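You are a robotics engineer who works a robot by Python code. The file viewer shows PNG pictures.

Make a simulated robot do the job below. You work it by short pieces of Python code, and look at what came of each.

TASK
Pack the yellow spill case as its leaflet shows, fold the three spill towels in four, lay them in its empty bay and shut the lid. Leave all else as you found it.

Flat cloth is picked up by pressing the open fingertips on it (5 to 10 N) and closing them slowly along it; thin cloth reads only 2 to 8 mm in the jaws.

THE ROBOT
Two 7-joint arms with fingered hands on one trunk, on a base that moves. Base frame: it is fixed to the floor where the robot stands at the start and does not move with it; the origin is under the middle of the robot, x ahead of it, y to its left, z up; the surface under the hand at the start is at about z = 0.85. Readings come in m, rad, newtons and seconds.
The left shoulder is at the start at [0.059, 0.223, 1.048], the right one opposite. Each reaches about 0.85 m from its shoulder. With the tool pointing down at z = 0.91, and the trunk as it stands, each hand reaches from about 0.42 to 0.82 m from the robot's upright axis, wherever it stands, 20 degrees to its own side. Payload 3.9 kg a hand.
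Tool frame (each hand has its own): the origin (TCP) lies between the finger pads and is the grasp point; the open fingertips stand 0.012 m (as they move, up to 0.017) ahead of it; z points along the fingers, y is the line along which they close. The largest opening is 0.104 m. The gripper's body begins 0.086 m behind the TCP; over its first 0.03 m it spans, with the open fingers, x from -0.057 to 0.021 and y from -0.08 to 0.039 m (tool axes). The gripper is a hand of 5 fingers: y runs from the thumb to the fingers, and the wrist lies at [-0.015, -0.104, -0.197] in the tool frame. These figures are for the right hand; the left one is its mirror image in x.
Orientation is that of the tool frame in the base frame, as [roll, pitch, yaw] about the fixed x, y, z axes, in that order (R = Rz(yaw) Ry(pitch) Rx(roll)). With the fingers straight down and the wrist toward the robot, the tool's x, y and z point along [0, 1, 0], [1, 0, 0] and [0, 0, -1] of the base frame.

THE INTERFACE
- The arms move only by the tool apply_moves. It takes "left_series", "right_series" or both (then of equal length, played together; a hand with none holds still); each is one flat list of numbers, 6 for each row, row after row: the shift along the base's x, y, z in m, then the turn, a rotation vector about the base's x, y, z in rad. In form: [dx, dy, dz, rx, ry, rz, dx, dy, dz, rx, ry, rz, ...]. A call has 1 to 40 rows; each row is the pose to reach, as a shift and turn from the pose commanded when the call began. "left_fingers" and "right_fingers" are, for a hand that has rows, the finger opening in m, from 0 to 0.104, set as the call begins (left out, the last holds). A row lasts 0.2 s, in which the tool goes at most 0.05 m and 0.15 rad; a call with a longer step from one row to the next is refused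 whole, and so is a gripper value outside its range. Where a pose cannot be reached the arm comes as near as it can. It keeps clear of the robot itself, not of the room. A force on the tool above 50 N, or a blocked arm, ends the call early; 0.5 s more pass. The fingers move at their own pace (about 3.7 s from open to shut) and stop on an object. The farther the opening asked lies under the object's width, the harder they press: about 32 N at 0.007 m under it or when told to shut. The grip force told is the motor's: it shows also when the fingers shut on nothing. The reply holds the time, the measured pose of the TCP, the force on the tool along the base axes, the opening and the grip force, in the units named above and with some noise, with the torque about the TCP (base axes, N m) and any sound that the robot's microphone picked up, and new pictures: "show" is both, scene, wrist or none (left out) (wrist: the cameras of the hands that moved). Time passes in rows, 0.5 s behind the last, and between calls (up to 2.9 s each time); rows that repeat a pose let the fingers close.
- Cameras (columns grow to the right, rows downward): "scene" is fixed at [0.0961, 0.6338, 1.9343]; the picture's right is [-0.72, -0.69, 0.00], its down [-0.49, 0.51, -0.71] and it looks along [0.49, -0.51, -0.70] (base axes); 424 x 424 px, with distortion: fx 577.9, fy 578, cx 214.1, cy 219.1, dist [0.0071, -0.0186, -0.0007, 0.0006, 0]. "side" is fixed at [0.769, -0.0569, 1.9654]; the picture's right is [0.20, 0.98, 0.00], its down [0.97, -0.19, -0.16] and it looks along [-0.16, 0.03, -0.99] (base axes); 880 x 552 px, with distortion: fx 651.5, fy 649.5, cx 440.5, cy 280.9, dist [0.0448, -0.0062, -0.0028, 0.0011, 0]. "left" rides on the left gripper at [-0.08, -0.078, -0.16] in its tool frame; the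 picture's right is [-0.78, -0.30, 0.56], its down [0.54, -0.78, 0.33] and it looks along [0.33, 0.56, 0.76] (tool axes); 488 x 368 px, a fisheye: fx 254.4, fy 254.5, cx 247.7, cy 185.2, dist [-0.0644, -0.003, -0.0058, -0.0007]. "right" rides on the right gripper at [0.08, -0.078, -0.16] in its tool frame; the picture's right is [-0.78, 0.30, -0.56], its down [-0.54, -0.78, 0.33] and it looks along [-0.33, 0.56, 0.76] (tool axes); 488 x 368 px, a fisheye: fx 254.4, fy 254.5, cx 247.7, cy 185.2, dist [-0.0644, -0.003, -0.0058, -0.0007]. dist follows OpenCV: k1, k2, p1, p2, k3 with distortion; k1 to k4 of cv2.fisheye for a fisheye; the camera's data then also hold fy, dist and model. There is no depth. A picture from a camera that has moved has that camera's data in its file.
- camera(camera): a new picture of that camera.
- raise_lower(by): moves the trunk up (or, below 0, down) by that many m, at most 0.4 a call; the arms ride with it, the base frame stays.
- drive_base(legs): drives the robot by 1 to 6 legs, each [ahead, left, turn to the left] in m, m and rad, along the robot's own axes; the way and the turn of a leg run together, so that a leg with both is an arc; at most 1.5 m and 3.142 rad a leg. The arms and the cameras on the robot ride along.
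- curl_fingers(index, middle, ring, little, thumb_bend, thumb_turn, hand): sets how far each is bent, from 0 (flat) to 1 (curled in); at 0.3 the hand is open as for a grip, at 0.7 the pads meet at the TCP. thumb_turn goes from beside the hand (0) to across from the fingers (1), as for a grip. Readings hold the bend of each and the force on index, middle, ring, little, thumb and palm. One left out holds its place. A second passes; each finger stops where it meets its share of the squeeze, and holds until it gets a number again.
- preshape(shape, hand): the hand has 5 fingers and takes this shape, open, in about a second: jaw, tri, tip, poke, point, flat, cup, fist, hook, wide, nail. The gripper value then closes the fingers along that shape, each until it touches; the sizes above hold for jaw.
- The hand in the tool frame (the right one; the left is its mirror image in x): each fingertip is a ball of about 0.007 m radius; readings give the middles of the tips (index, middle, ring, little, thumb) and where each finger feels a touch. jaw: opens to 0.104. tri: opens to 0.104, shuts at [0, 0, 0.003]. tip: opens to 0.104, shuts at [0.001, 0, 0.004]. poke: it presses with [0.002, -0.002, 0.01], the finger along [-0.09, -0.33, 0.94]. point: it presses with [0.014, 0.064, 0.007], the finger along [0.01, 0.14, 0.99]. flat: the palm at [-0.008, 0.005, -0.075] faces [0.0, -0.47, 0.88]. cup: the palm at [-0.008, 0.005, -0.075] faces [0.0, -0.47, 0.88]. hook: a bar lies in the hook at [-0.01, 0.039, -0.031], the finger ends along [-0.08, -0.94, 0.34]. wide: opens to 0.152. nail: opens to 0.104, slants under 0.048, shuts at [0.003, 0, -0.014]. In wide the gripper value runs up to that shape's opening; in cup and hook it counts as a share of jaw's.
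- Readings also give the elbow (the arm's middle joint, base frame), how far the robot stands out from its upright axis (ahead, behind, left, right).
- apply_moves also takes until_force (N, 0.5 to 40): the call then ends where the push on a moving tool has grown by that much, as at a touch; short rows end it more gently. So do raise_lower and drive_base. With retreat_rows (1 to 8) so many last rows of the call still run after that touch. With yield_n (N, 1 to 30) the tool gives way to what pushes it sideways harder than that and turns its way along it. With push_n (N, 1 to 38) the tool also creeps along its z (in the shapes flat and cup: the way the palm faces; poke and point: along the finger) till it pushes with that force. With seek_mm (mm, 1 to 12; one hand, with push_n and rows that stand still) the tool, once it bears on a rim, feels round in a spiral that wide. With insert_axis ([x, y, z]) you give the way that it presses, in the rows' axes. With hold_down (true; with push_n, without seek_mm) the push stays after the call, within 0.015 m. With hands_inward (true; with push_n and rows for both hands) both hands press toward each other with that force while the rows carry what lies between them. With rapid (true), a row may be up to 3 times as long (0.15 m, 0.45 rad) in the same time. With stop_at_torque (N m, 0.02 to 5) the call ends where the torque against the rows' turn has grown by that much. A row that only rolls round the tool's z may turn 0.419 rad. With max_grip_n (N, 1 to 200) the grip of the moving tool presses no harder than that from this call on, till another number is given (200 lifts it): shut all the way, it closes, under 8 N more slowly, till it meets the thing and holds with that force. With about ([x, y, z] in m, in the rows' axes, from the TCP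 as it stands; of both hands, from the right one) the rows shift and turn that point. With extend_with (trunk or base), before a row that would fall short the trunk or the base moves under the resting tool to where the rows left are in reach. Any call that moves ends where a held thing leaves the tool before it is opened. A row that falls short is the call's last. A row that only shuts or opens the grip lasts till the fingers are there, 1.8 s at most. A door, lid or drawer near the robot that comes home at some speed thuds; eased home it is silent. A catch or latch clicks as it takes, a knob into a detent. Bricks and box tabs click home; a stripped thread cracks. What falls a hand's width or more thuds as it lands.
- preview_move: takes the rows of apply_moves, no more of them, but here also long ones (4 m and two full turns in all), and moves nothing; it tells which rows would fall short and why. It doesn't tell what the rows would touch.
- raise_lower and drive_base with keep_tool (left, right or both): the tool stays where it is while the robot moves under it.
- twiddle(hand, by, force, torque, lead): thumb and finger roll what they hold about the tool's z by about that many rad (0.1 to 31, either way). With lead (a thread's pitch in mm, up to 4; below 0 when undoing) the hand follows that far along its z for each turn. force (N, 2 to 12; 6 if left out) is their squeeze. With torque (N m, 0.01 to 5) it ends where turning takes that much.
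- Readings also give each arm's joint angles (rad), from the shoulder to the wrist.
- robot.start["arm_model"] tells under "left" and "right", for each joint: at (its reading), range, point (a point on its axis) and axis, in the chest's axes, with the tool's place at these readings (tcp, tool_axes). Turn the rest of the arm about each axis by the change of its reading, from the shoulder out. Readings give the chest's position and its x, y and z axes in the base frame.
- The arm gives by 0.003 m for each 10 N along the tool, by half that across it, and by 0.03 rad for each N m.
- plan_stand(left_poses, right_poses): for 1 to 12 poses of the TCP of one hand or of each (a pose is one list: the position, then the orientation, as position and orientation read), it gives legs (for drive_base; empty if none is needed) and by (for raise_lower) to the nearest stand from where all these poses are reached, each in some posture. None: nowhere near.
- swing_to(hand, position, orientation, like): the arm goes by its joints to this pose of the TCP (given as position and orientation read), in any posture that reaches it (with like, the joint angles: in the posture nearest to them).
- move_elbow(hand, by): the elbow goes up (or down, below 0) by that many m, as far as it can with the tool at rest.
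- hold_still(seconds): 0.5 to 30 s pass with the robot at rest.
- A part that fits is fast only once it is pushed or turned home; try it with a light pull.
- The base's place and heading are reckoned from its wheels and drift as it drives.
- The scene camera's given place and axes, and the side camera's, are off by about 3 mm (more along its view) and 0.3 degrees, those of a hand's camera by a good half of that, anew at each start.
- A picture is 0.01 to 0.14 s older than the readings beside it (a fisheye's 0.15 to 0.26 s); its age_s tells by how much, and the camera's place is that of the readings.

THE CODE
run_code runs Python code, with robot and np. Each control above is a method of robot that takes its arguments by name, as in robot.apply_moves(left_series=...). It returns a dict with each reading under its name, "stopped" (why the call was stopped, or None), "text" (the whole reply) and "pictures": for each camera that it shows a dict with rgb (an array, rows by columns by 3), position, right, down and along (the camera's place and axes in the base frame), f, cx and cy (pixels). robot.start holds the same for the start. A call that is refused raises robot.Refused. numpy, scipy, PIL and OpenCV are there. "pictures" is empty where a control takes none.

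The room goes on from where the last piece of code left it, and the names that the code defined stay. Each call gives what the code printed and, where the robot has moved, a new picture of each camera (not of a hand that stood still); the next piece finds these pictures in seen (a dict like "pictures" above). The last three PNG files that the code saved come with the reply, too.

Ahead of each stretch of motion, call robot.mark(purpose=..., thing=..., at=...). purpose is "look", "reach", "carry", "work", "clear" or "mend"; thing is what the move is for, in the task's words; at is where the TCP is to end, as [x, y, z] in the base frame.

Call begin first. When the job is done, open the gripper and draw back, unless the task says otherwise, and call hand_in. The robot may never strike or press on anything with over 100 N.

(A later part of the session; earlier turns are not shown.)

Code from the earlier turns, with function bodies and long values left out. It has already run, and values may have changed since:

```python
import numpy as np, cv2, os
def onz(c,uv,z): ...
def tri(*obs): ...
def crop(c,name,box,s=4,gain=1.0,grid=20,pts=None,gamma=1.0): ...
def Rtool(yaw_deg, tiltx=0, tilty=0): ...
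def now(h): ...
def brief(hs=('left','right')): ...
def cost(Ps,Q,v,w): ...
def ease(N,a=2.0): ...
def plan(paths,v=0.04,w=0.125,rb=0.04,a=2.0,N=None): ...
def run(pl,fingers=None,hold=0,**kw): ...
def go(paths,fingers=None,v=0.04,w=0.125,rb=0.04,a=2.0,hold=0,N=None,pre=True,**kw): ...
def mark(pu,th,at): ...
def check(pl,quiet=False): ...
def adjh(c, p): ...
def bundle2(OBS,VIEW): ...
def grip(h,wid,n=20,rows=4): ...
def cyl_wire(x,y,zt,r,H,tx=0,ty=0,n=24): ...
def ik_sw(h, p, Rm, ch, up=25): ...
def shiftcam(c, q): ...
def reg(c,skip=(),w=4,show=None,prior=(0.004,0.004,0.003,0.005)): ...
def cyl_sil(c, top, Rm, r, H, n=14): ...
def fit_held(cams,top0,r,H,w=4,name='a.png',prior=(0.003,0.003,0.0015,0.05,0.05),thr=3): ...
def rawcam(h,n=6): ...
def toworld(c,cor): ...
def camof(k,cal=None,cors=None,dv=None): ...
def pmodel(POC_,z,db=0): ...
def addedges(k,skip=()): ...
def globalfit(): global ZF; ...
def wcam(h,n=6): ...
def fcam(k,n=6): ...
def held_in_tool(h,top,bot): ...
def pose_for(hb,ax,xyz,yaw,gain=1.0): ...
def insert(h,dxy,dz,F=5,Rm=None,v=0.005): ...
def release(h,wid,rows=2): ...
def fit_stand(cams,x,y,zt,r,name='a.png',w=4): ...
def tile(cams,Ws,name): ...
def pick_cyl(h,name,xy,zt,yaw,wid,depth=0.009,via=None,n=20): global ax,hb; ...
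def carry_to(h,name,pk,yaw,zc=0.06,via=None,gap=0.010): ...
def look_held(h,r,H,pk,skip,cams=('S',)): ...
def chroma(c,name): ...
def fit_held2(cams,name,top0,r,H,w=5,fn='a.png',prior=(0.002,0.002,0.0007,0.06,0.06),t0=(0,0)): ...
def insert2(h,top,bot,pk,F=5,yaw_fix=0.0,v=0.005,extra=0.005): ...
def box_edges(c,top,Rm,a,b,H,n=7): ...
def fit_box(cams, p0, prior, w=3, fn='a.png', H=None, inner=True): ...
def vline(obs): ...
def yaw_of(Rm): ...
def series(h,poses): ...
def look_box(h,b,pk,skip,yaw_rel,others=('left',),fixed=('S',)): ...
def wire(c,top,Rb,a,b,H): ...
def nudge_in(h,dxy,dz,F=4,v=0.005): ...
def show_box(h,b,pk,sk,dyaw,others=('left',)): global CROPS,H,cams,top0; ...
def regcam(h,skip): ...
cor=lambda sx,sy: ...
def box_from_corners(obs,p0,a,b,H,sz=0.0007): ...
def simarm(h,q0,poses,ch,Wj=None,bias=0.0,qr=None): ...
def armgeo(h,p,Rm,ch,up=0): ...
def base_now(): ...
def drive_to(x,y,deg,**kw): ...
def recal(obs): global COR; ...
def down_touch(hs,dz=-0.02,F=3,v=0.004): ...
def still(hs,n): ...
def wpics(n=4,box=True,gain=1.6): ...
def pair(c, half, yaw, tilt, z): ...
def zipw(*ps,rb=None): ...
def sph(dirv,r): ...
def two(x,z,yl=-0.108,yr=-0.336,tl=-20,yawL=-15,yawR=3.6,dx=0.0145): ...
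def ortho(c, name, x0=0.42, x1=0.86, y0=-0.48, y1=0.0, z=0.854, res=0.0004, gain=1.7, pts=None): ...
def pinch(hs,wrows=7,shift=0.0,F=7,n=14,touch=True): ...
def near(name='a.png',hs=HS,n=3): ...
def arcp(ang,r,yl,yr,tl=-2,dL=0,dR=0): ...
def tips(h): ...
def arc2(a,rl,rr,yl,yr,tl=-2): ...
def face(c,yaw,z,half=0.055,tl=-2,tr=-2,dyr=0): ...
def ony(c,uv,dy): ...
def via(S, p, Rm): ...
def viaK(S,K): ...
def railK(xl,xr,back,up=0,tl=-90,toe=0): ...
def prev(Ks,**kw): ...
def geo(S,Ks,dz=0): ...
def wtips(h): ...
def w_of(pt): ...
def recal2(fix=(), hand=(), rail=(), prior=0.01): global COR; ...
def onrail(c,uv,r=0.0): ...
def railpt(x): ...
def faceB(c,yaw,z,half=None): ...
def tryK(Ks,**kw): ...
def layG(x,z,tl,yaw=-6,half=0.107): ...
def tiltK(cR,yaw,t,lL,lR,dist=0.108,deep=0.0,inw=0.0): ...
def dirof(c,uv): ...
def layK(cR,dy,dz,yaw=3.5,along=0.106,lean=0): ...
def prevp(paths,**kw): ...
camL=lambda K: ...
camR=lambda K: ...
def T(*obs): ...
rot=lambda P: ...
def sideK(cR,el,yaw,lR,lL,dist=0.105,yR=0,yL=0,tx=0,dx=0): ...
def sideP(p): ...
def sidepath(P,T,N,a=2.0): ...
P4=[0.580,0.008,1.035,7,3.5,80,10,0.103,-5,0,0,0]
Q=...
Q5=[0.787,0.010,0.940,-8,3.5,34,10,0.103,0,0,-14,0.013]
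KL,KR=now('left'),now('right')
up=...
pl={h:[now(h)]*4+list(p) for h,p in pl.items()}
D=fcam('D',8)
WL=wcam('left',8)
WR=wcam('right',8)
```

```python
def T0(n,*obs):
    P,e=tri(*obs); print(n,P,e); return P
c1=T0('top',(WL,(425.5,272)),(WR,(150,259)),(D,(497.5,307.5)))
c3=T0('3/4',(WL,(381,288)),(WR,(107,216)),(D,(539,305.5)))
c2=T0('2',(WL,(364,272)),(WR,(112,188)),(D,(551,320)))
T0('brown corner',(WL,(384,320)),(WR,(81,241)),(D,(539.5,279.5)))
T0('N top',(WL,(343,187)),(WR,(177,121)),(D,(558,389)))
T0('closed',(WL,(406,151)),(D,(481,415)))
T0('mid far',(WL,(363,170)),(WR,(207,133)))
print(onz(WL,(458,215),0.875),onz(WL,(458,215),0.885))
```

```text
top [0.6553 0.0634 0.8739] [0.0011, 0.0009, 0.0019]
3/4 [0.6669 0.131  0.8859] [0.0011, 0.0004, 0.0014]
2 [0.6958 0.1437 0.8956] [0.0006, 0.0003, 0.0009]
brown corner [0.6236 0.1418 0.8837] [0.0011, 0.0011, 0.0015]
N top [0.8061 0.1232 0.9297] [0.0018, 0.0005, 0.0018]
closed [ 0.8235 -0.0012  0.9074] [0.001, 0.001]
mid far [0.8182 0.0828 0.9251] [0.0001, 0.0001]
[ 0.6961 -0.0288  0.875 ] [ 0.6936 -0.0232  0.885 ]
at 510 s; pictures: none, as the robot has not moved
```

```python
Rp=Rtool(6,0,7)
paths={'right':[(np.array([0.70,0.09,0.955]),Rp),(np.array([0.703,0.112,0.912]),Rp)],
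       'left':[(np.array([0.735,0.29,1.12]),Rtool(0,-20,-12))]}
pl=plan(paths,v=0.022,w=0.1,rb=0.03)
print([round(float(np.linalg.norm(a[0]-camR(b))),3) for a,b in zip(pl['left'],pl['right'])])
assert check(pl)
mark('mend','green spill towel',[0.703,0.112,0.89])
run(pl,{'right':0.031}); brief()
down_touch(['right'],-0.032,2.5,0.004)
print(wtips('right'))
WL=wcam('left',8); WR=wcam('right',8)
crop(WL,'b.png',(0,0,488,368),s=2,gain=1.6,grid=40)
crop(WR,'c.png',(120,130,400,368),s=4,gain=1.9,grid=20)
```

```text
[0.229, 0.218, 0.203, 0.189, 0.177, 0.169, 0.17, 0.174, 0.176]
preview 9 rows: ['every row is in reach']
t 512.4 stopped: None
  left [0.7352 0.2904 1.1203] yaw 4.2 z [ 0.339 -0.199 -0.919] F [-0.4, 0.0, -0.2] w 0.0299 g 0.1 ff [0.0, 0.0, 0.0, 0.0, 0.1, 0.1] 
    q [ 2.33  1.44 -1.42  2.06  1.22 -1.52  1.04] elb [0.462, 0.554, 1.088]
  right [0.7031 0.1121 0.912 ] yaw 6.0 z [-0.014  0.123 -0.992] F [-0.1, -0.7, -0.3] w 0.0299 g 0.1 ff [0.1, 0.1, 0.1, 0.1, 0.0, 0.0] 
    q [ 1.92 -0.18 -1.61  1.24  1.28 -1.09  1.06] elb [0.417, -0.184, 1.107]
  * left joints allow a turn about the tool's z of: [3.316, -2.269]
  * right joints allow a turn about the tool's z of: [0.524, -1.396]
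t 514.9 stopped: stopped in row 8 (right hand): the force on the tool changed by as much as was asked; the commanded pose now lies on the row's line, as far along as the tool got
  right [0.7033 0.1117 0.8818] yaw 6.0 z [-0.014  0.123 -0.992] F [-0.3, -1.2, 1.4] w 0.0313 g 0.0 ff [0.0, 0.0, 0.0, 0.1, 0.1, 0.1] 
    q [ 1.83 -0.18 -1.6   1.25  1.18 -1.09  1.07] elb [0.42, -0.186, 1.079]
  * right joints allow a turn about the tool's z of: [0.698, -1.396]
  * stopped in row 8 (right hand): the force on the tool changed by as much as was asked; the commanded pose now lies on the row's line, as far along as the tool got
[[0.7262 0.1206 0.8788]
 [0.728  0.1041 0.8761]
 [0.7293 0.0867 0.8768]
 [0.7329 0.0712 0.8889]
 [0.6795 0.1092 0.8786]]
at 515 s; pictures: scene, right, left, side, b.png, c.png
```

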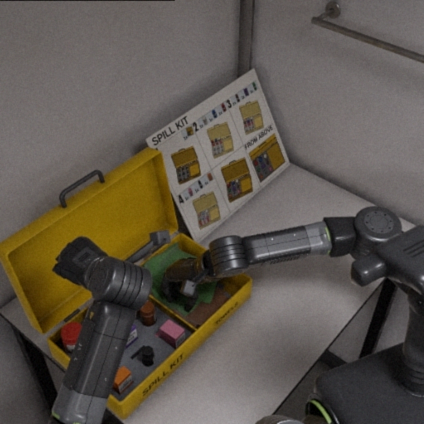

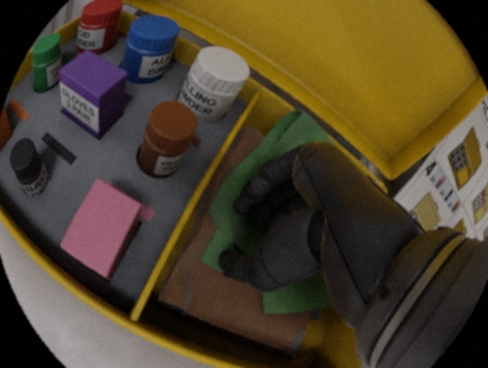

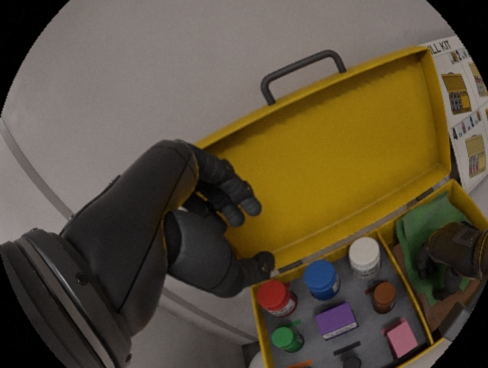

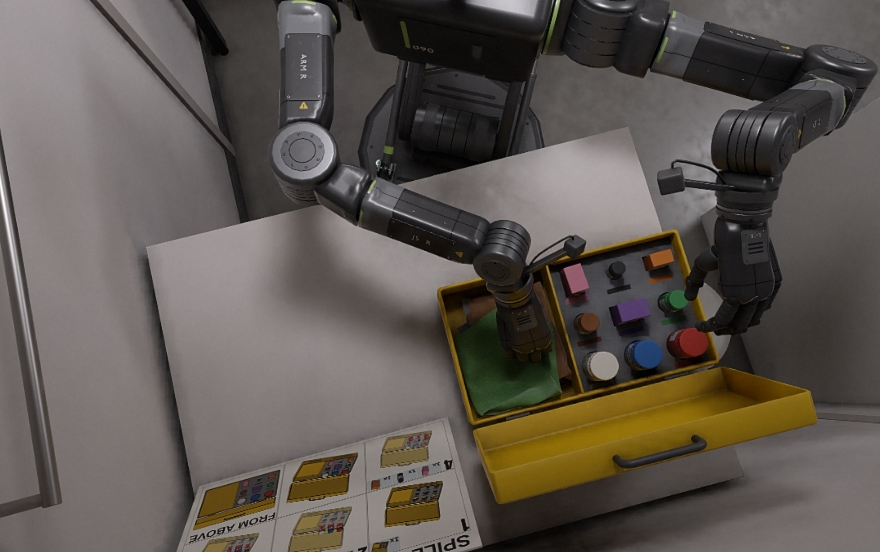

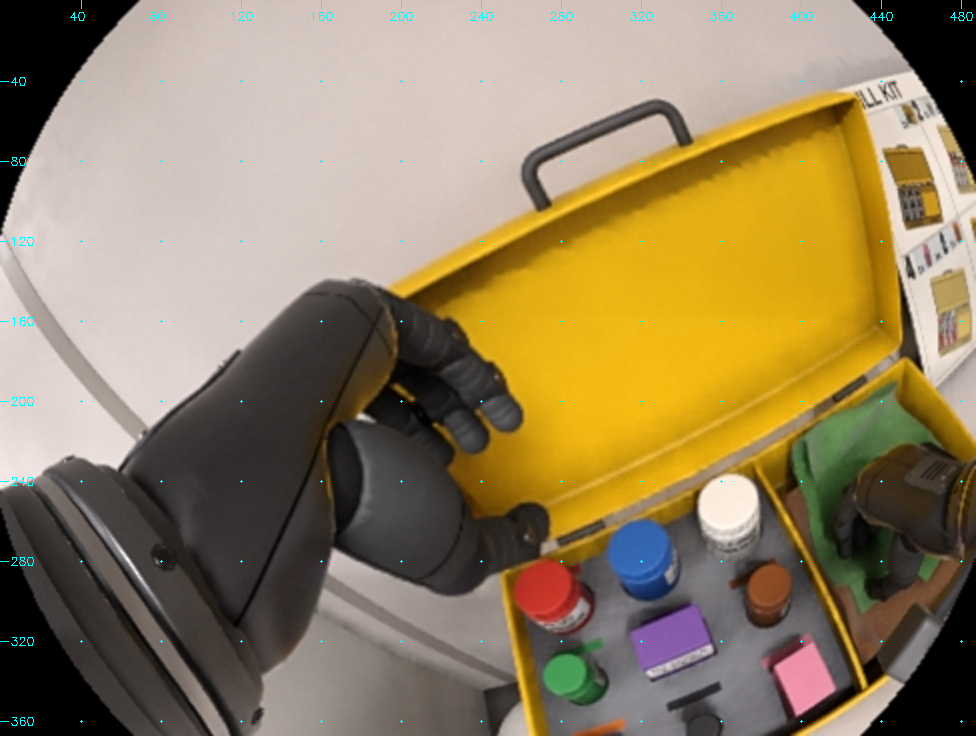

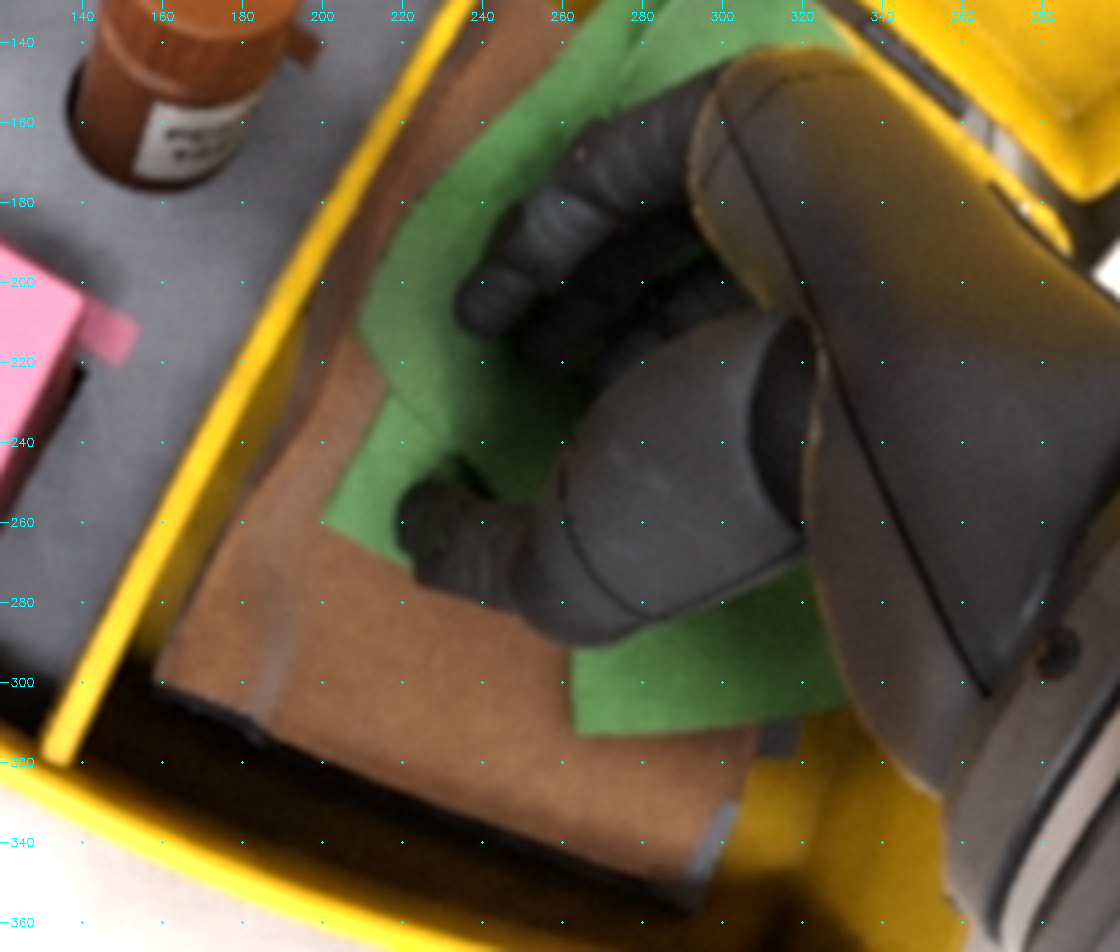

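```python
p,Rm=now('right'); d=Rm[:,1].copy(); d[2]=0
mark('mend','green spill towel',p-0.013*d)
pl={'right':[(p,Rm)]+[(p-d*0.013*min(1,(i+1)/5),Rm) for i in range(8)]}
run(pl,{'right':0.0},push_n=4.5,max_grip_n=14); brief('right')
p,Rm=now('right')
go({'right':[(p+[-0.004,0.002,0.022],Rm)]},v=0.01,a=1.0); brief('right')
WL=wcam('left',8); WR=wcam('right',8); S=fcam('S',8)
crop(WL,'b.png',(360,160,488,368),s=5,gain=2.2,grid=20)
crop(WR,'c.png',(120,90,400,368),s=4,gain=1.9,grid=20)
```

```text
t 518.4 stopped: None
  right [0.6914 0.1107 0.8784] yaw 6.0 z [-0.011  0.121 -0.993] F [2.6, -0.4, 4.3] w 0.0 g 14.0 ff [0.0, 0.0, 0.0, 0.0, 0.1, 0.1] 
    q [ 1.82 -0.15 -1.6   1.32  1.15 -1.11  1.12] elb [0.419, -0.194, 1.078]
  * right joints allow a turn about the tool's z of: [0.698, -1.396]
t 519.9 stopped: None
  right [0.686  0.1128 0.8982] yaw 6.0 z [-0.014  0.123 -0.992] F [0.0, -0.5, -0.5] w 0.0 g 14.5 ff [0.0, 0.0, 0.0, 0.0, 0.1, 0.0] 
    q [ 1.85 -0.15 -1.57  1.34  1.18 -1.14  1.12] elb [0.417, -0.195, 1.088]
  * right joints allow a turn about the tool's z of: [0.698, -1.571]
at 520 s; pictures: scene, right, side, b.png, c.png
```

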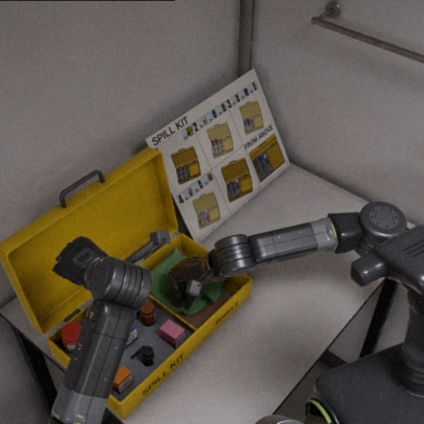

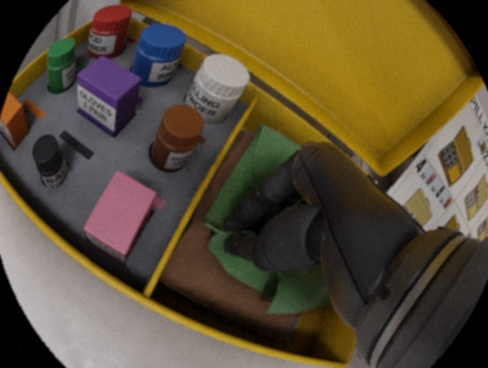

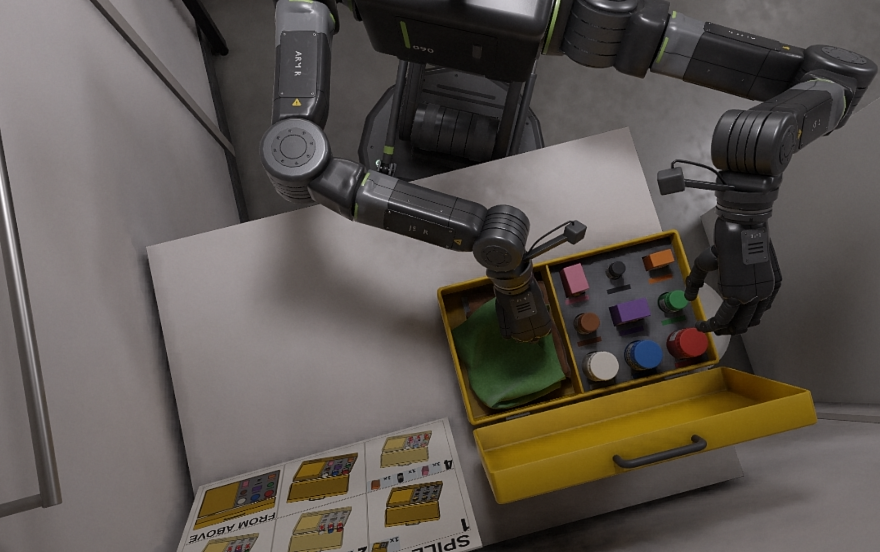

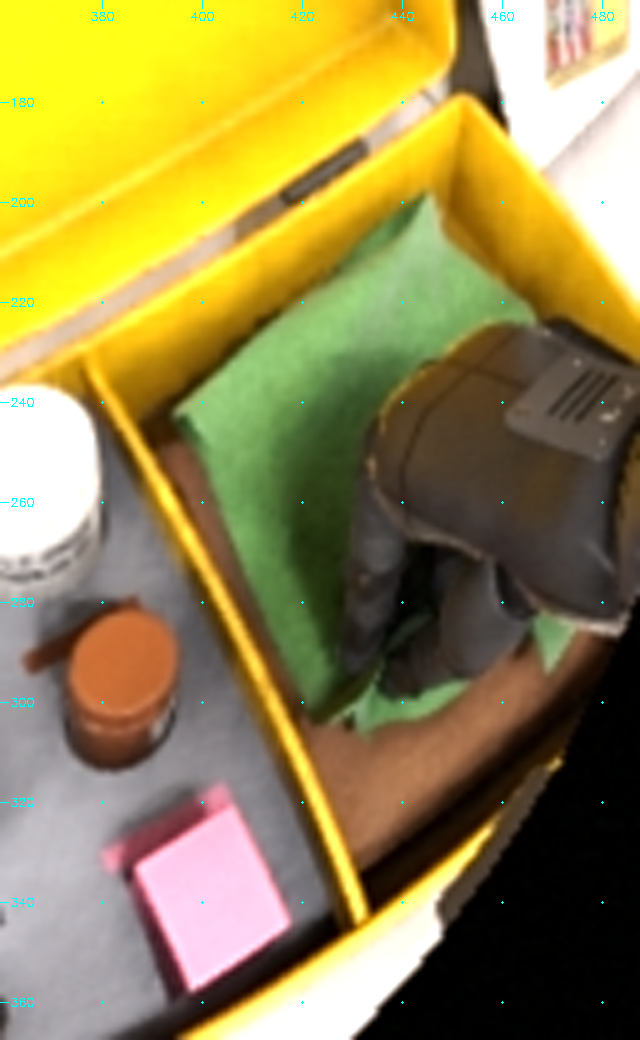

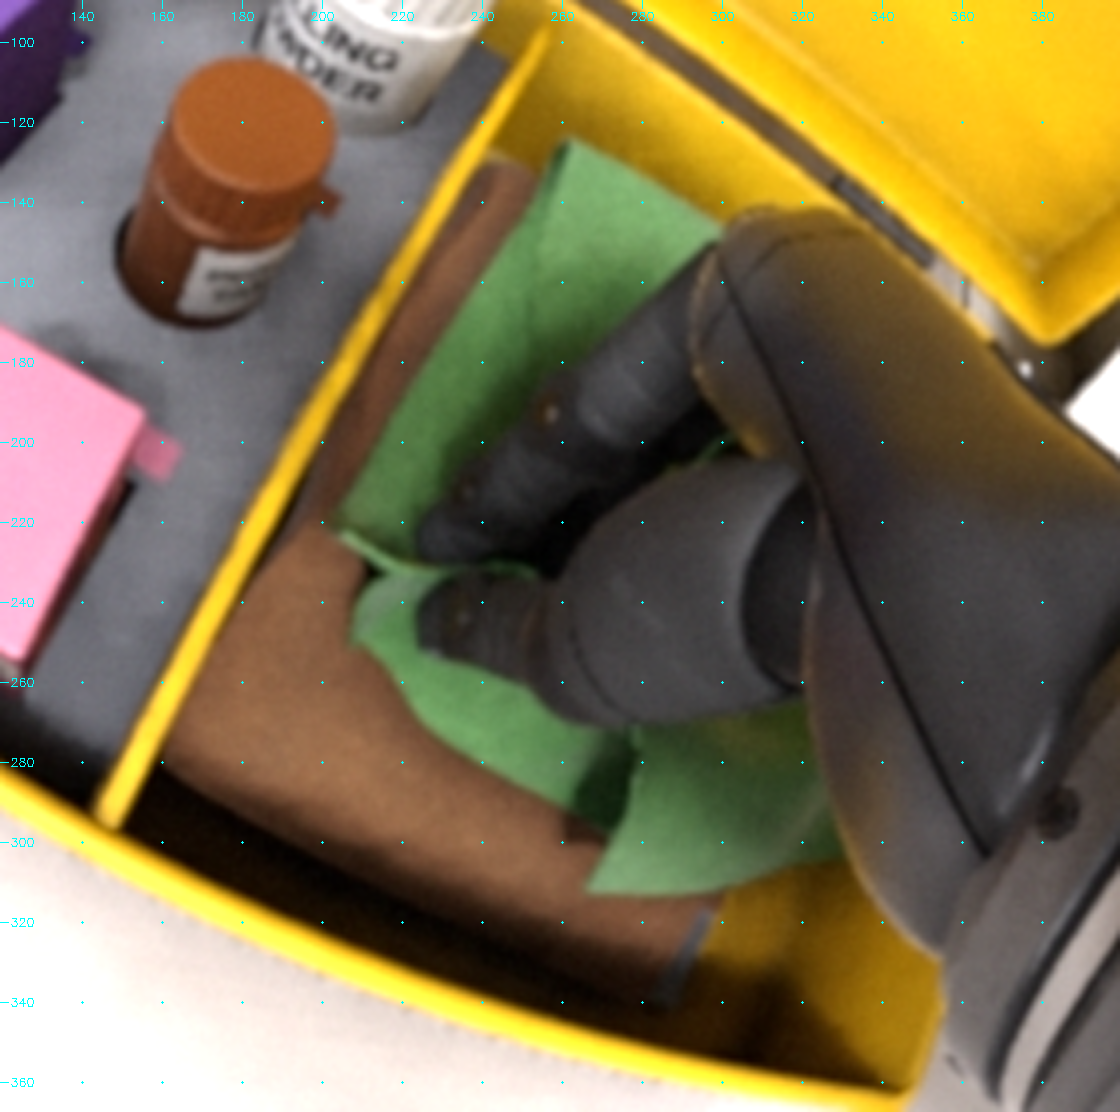

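```python
D=fcam('D',10)
ortho(D,'a.png',0.58,0.86,-0.06,0.20,z=0.885,res=0.0003,gain=2.2)
crop(S,'b.png',(140,235,255,340),s=8,gain=2.2,grid=20)
crop(WR,'c.png',(140,190,340,350),s=6,gain=2.6,grid=20,gamma=0.85)
```

```text
at 520 s; pictures: a.png, b.png, c.png
```

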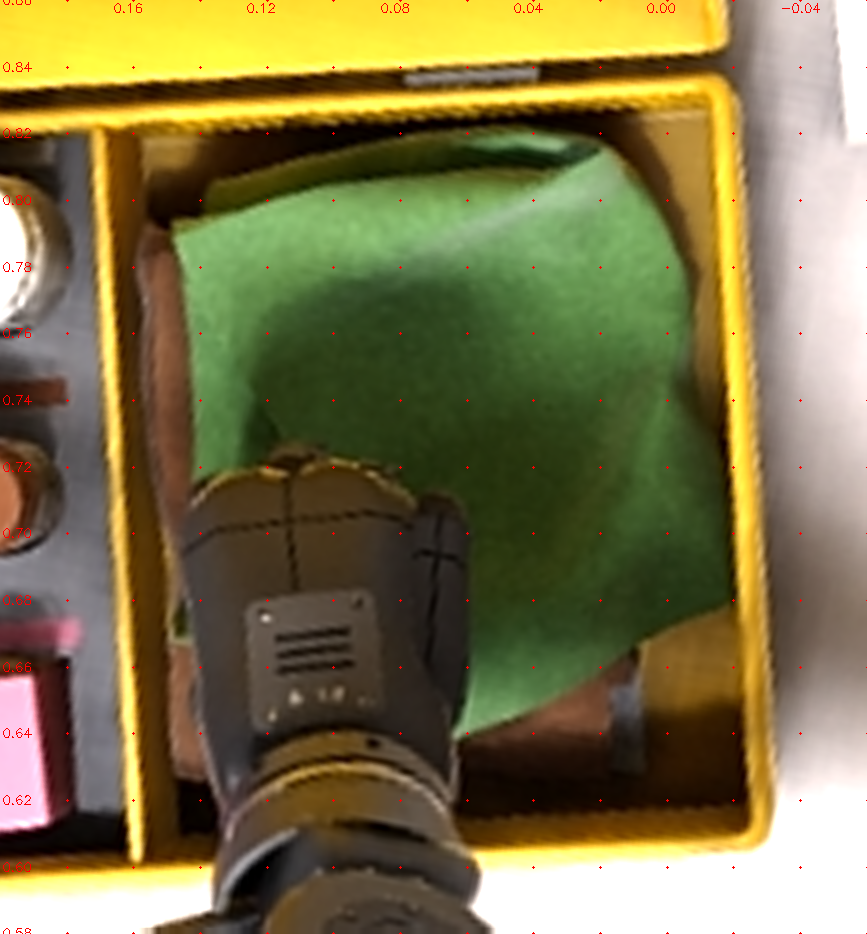

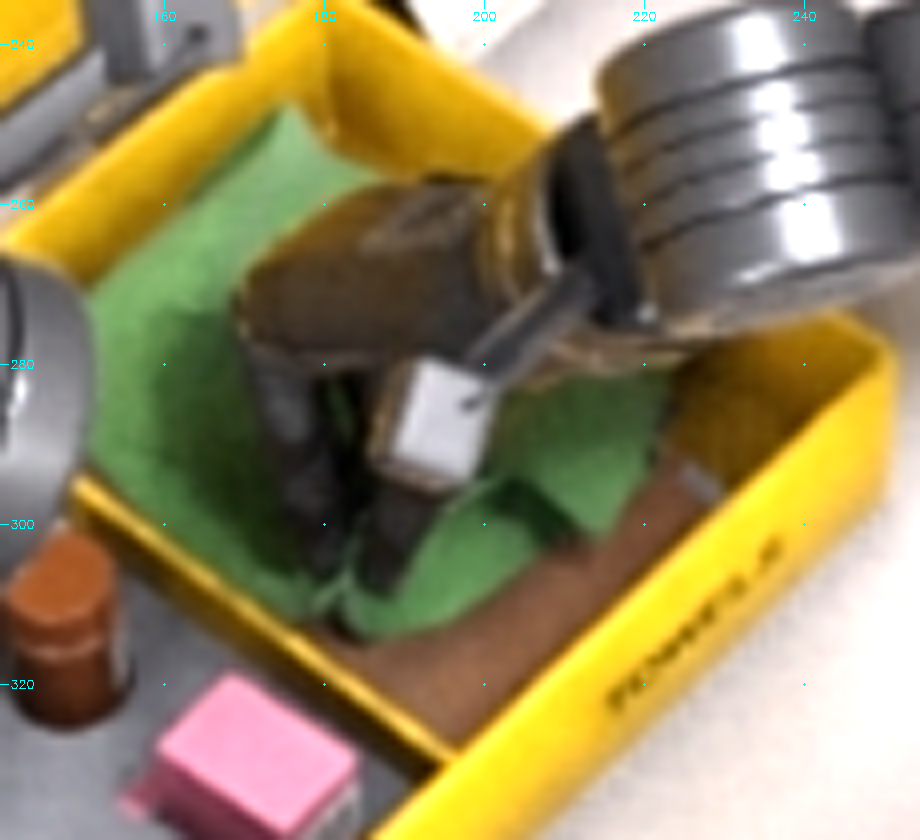

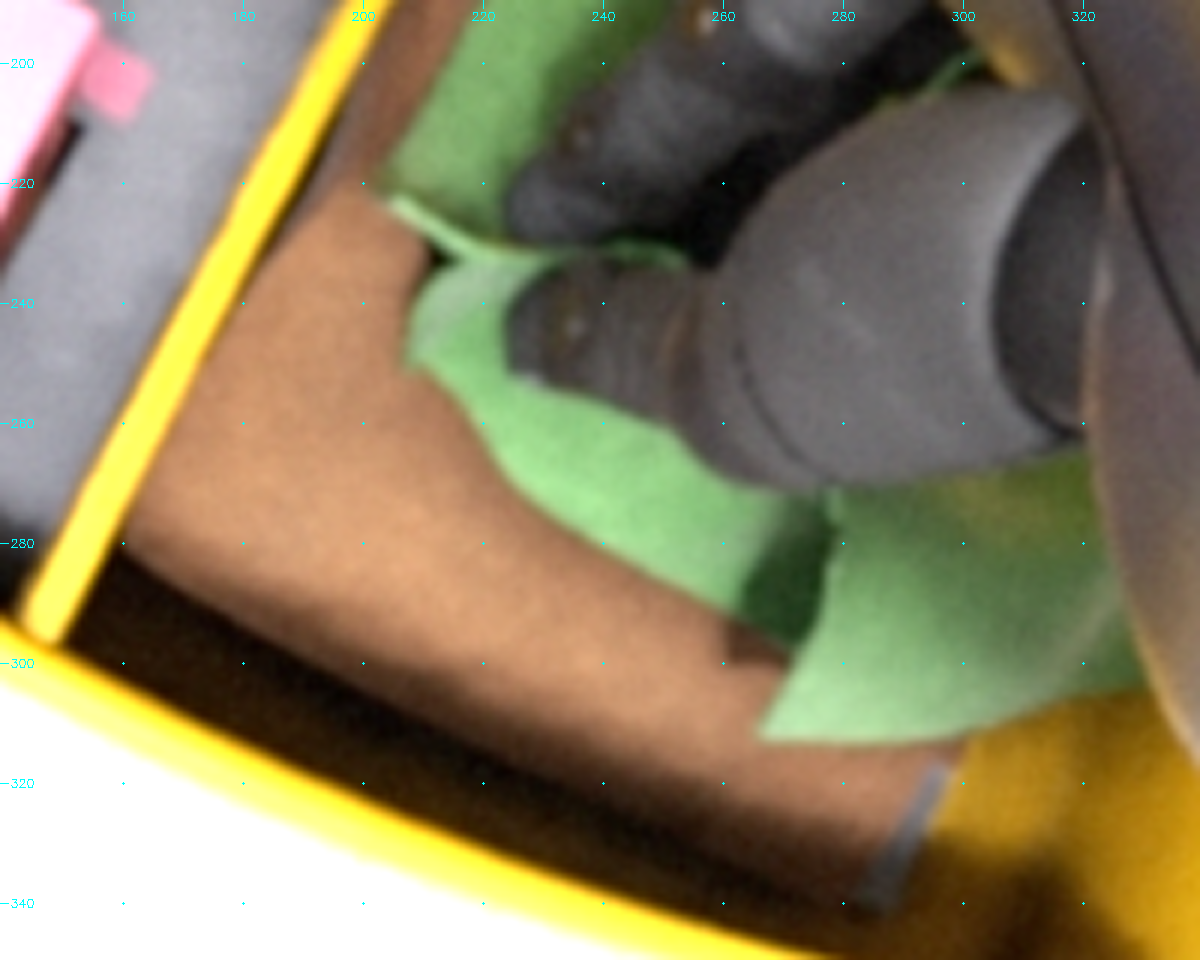

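```python
p,Rm=now('right')
mark('mend','green spill towel',[0.672,0.112,0.884])
go({'right':[(np.array([0.684,0.112,0.8835]),Rm)]},v=0.008,a=1.0)
p=np.array([0.684,0.112,0.8835])
rows=[(p+np.array([-0.011,-0.001,0])*s,Rm) for s in (0.15,0.4,0.7,0.95,1.0)]
q=rows[-1][0]
rows+=[(q+np.array(o),Rm) for o in ([0,0,0.008],[0,-0.002,0.022],[0.0,-0.012,0.04],[0.001,-0.03,0.055],[0.002,-0.05,0.064],[0.002,-0.062,0.067],[0.002,-0.066,0.067])]
run({'right':rows},{'right':0.024}); brief('right')
D=fcam('D',8); WL=wcam('left',8); WR=wcam('right',8); S=fcam('S',8)
crop(WL,'a.png',(360,160,488,368),s=5,gain=2.2,grid=10)
crop(S,'b.png',(140,235,255,340),s=8,gain=2.2,grid=20)
crop(WR,'c.png',(100,90,380,368),s=4,gain=1.9,grid=20)
```

```text
t 524.5 stopped: None
  right [0.6745 0.0448 0.9498] yaw 6.1 z [-0.015  0.123 -0.992] F [0.0, -0.6, -0.5] w 0.0244 g 0.1 ff [0.0, 0.0, 0.0, 0.0, 0.1, 0.0] 
    q [ 1.91  0.04 -1.49  1.47  1.27 -1.2   1.03] elb [0.395, -0.253, 1.11]
  * right joints allow a turn about the tool's z of: [1.222, -1.745]
at 524 s; pictures: scene, right, side, a.png, b.png, c.png
```

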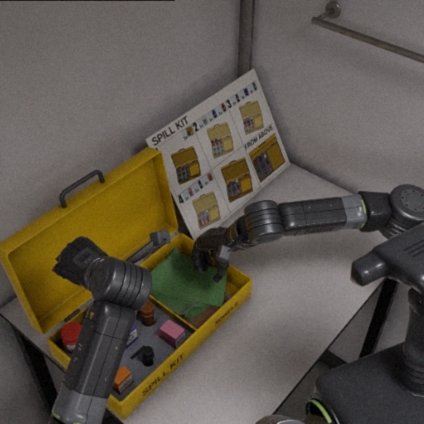

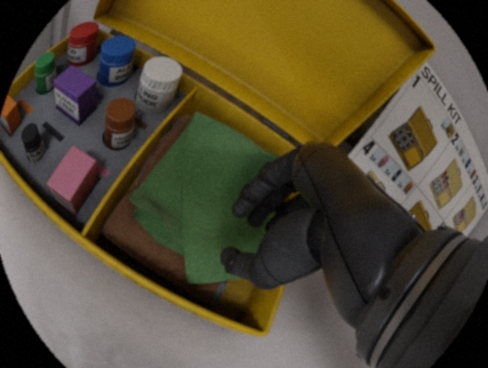

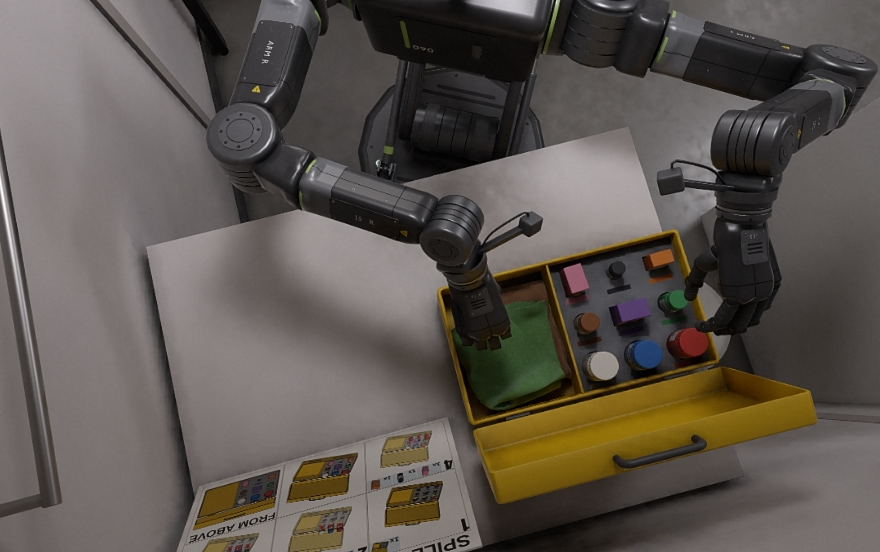

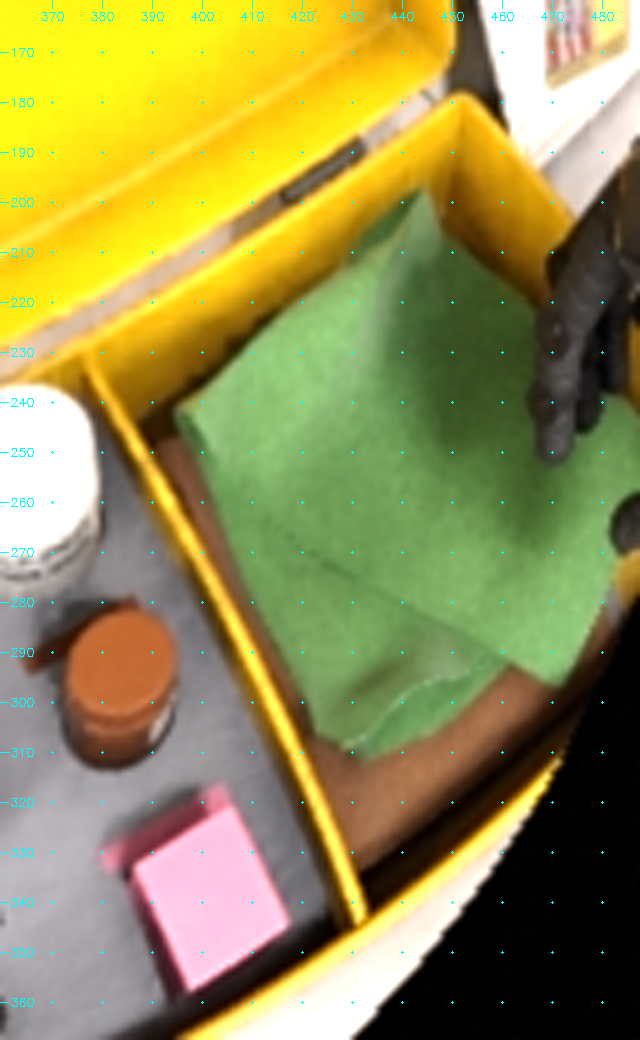

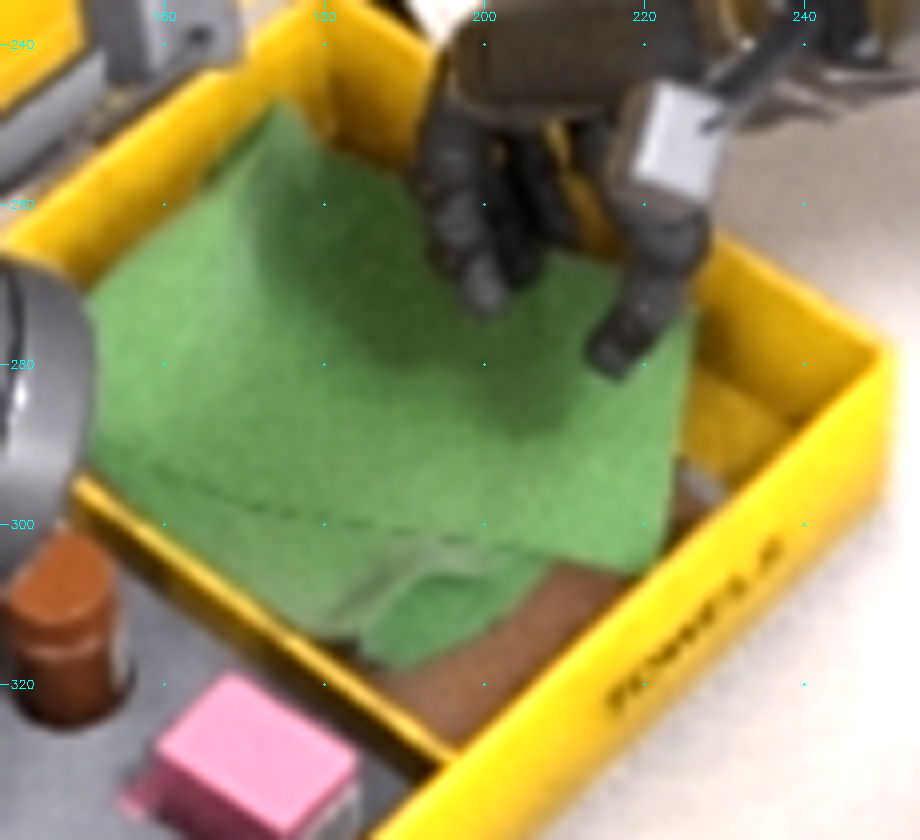

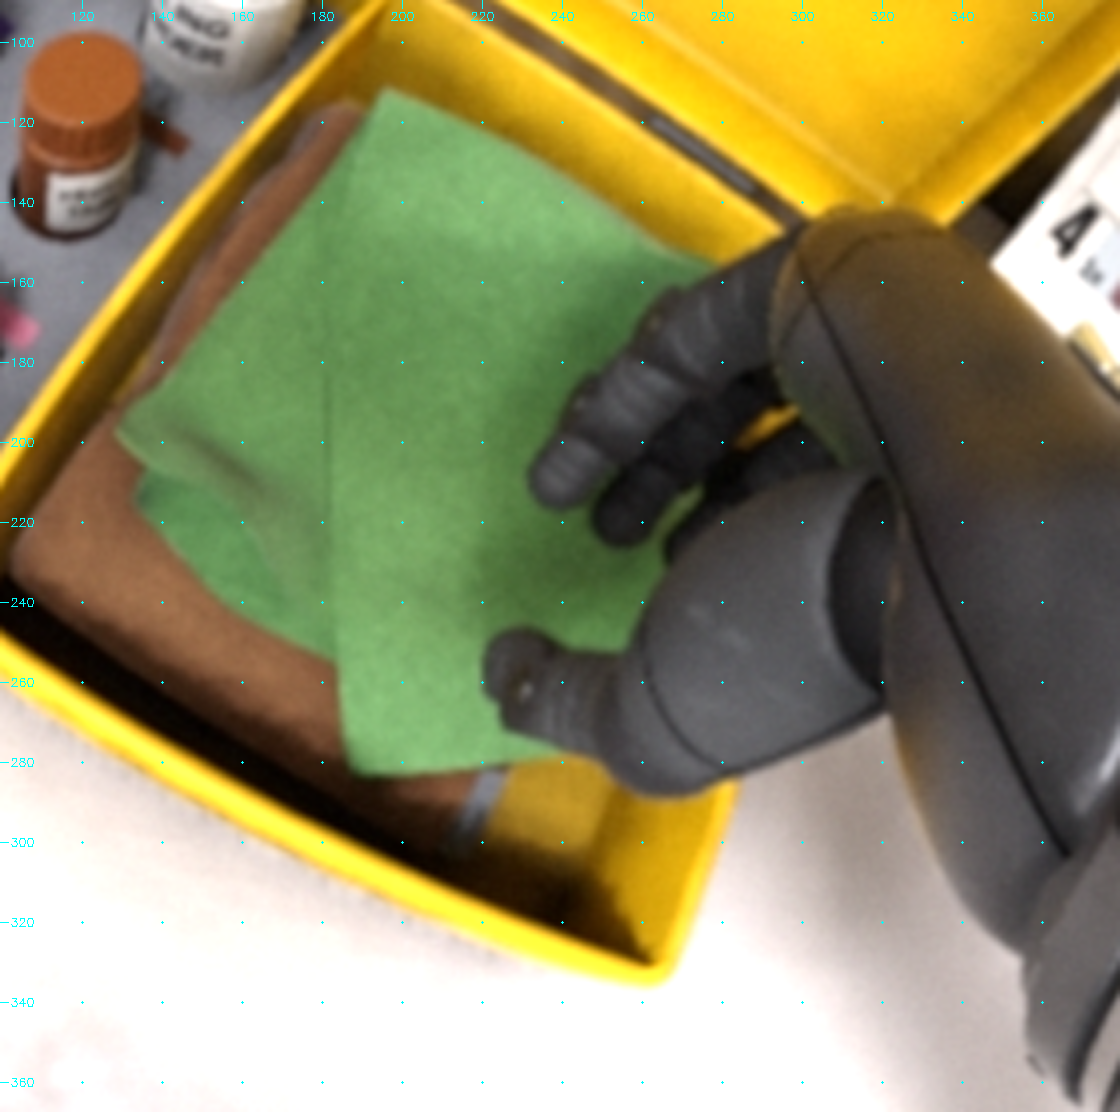

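```python
c1=T0('top',(WL,(471,297)),(WR,(188,283)),(S,(220,307)))
c2=T0('2',(WL,(422,306)),(WR,(128,198)))
c3=T0('3',(WL,(432,311)),(WR,(133,214)),(S,(189,318)))
n2=T0('N2',(WL,(395,242)),(WR,(197,112)))
T0('cross',(WL,(461,292)),(WR,(183,255)),(S,(208,305)))
T0('closed',(WL,(444,198)),(S,(175,247)))
for z in (0.88,0.89,0.90): print(onz(S,(226,274),z))
print([onz(WR,uv,0.878).round(3) for uv in [(181,200),(182,230),(210,282),(235,279)]])
ortho(D,'a.png',0.58,0.86,-0.06,0.20,z=0.885,res=0.0003,gain=2.0,pts=[c1,c2,c3,n2])
```

```text
top [0.6342 0.0464 0.8616] [0.0011, 0.002, 0.0031]
2 [0.6715 0.142  0.8817] [0.0041, 0.0041]
3 [0.6571 0.1284 0.8794] [0.0012, 0.0012, 0.0016]
N2 [0.7914 0.1424 0.9041] [0.0008, 0.0008]
cross [0.6562 0.0647 0.8665] [0.0016, 0.0007, 0.0021]
closed [0.8136 0.0198 0.9065] [0.0001, 0.0001]
[ 0.6823 -0.0205  0.88  ]
[ 0.6768 -0.0143  0.89  ]
[ 0.6712 -0.0081  0.9   ]
[array([0.702, 0.097, 0.878]), array([0.675, 0.079, 0.878]), array([0.643, 0.029, 0.878]), array([0.659, 0.006, 0.878])]
at 524 s; pictures: a.png
```

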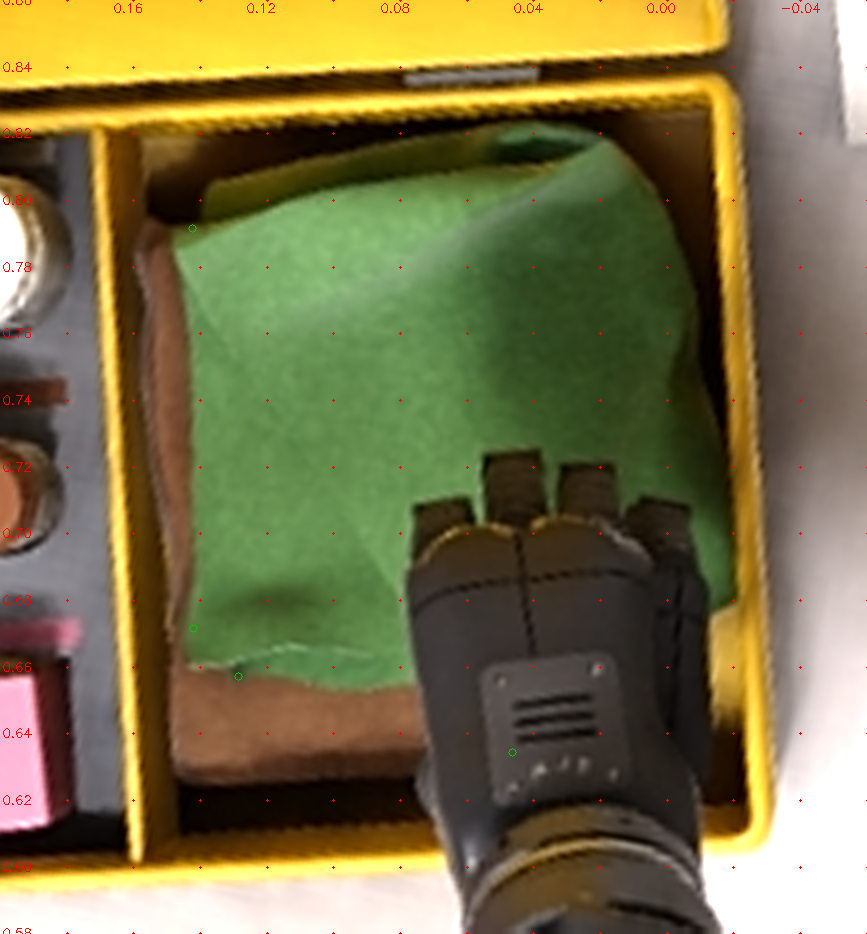

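```python
Rp=Rtool(-6,-8,3); c=np.array([0.664,0.0425,0.888])
mark('mend','green spill towel',c)
go({'right':[(c,Rp)]},{'right':0.027},v=0.02,w=0.08)
down_touch(['right'],-0.02,2.0,0.004); print(wtips('right'))
p,Rm=now('right'); d=Rm[:,1].copy()
pl={'right':[(p+d*0.012*min(1,(i+1)/4),Rm) for i in range(8)]}
run(pl,{'right':0.0},push_n=4,max_grip_n=14); brief('right')
p,Rm=now('right')
go({'right':[(p+[0.004,0.006,0.03],Rm)]},v=0.012,a=1.0); brief('right')
WL=wcam('left',8); WR=wcam('right',8); S=fcam('S',8)
crop(WL,'a.png',(360,160,488,368),s=5,gain=2.2,grid=10)
crop(S,'b.png',(140,235,255,340),s=8,gain=2.2,grid=20)
crop(WR,'c.png',(100,90,380,368),s=4,gain=2.1,grid=20)
```

```text
t 527.2 stopped: stopped in row 4 (right hand): the force on the tool changed by as much as was asked; the commanded pose now lies on the row's line, as far along as the tool got
  right [0.6644 0.0426 0.8814] yaw -6.3 z [ 0.145  0.033 -0.989] F [0.0, -1.1, 1.1] w 0.0261 g 0.1 ff [0.0, 0.0, 0.0, 0.0, 0.0, 0.0] 
    q [ 1.86  0.01 -1.67  1.66  0.9  -1.28  1.5 ] elb [0.402, -0.245, 1.092]
  * right joints allow a turn about the tool's z of: [1.222, -2.443]
  * stopped in row 4 (right hand): the force on the tool changed by as much as was asked; the commanded pose now lies on the row's line, as far along as the tool got
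[[ 0.6846  0.0468  0.8803]
 [ 0.6829  0.0292  0.8798]
 [ 0.6826  0.0114  0.8826]
 [ 0.6808 -0.0034  0.8942]
 [ 0.6439  0.0453  0.8755]]
t 529.0 stopped: None
  right [0.6769 0.0415 0.8787] yaw -6.2 z [ 0.143  0.035 -0.989] F [-0.6, -0.1, 2.7] w 0.0 g 14.0 ff [0.0, 0.1, 0.1, 0.0, 0.1, 0.1] 
    q [ 1.85 -0.   -1.67  1.6   0.91 -1.26  1.47] elb [0.404, -0.241, 1.087]
  * right joints allow a turn about the tool's z of: [1.222, -2.269]
t 530.5 stopped: None
  right [0.6808 0.0472 0.9078] yaw -6.2 z [ 0.143  0.035 -0.989] F [0.1, -0.5, -0.3] w 0.0 g 2.2 ff [0.0, 0.1, 0.0, 0.1, 0.0, 0.0] 
    q [ 1.89 -0.02 -1.62  1.57  0.96 -1.29  1.42] elb [0.404, -0.235, 1.101]
  * right joints allow a turn about the tool's z of: [1.047, -2.269]
at 541 s; pictures: scene, right, side, a.png, b.png, c.png
```

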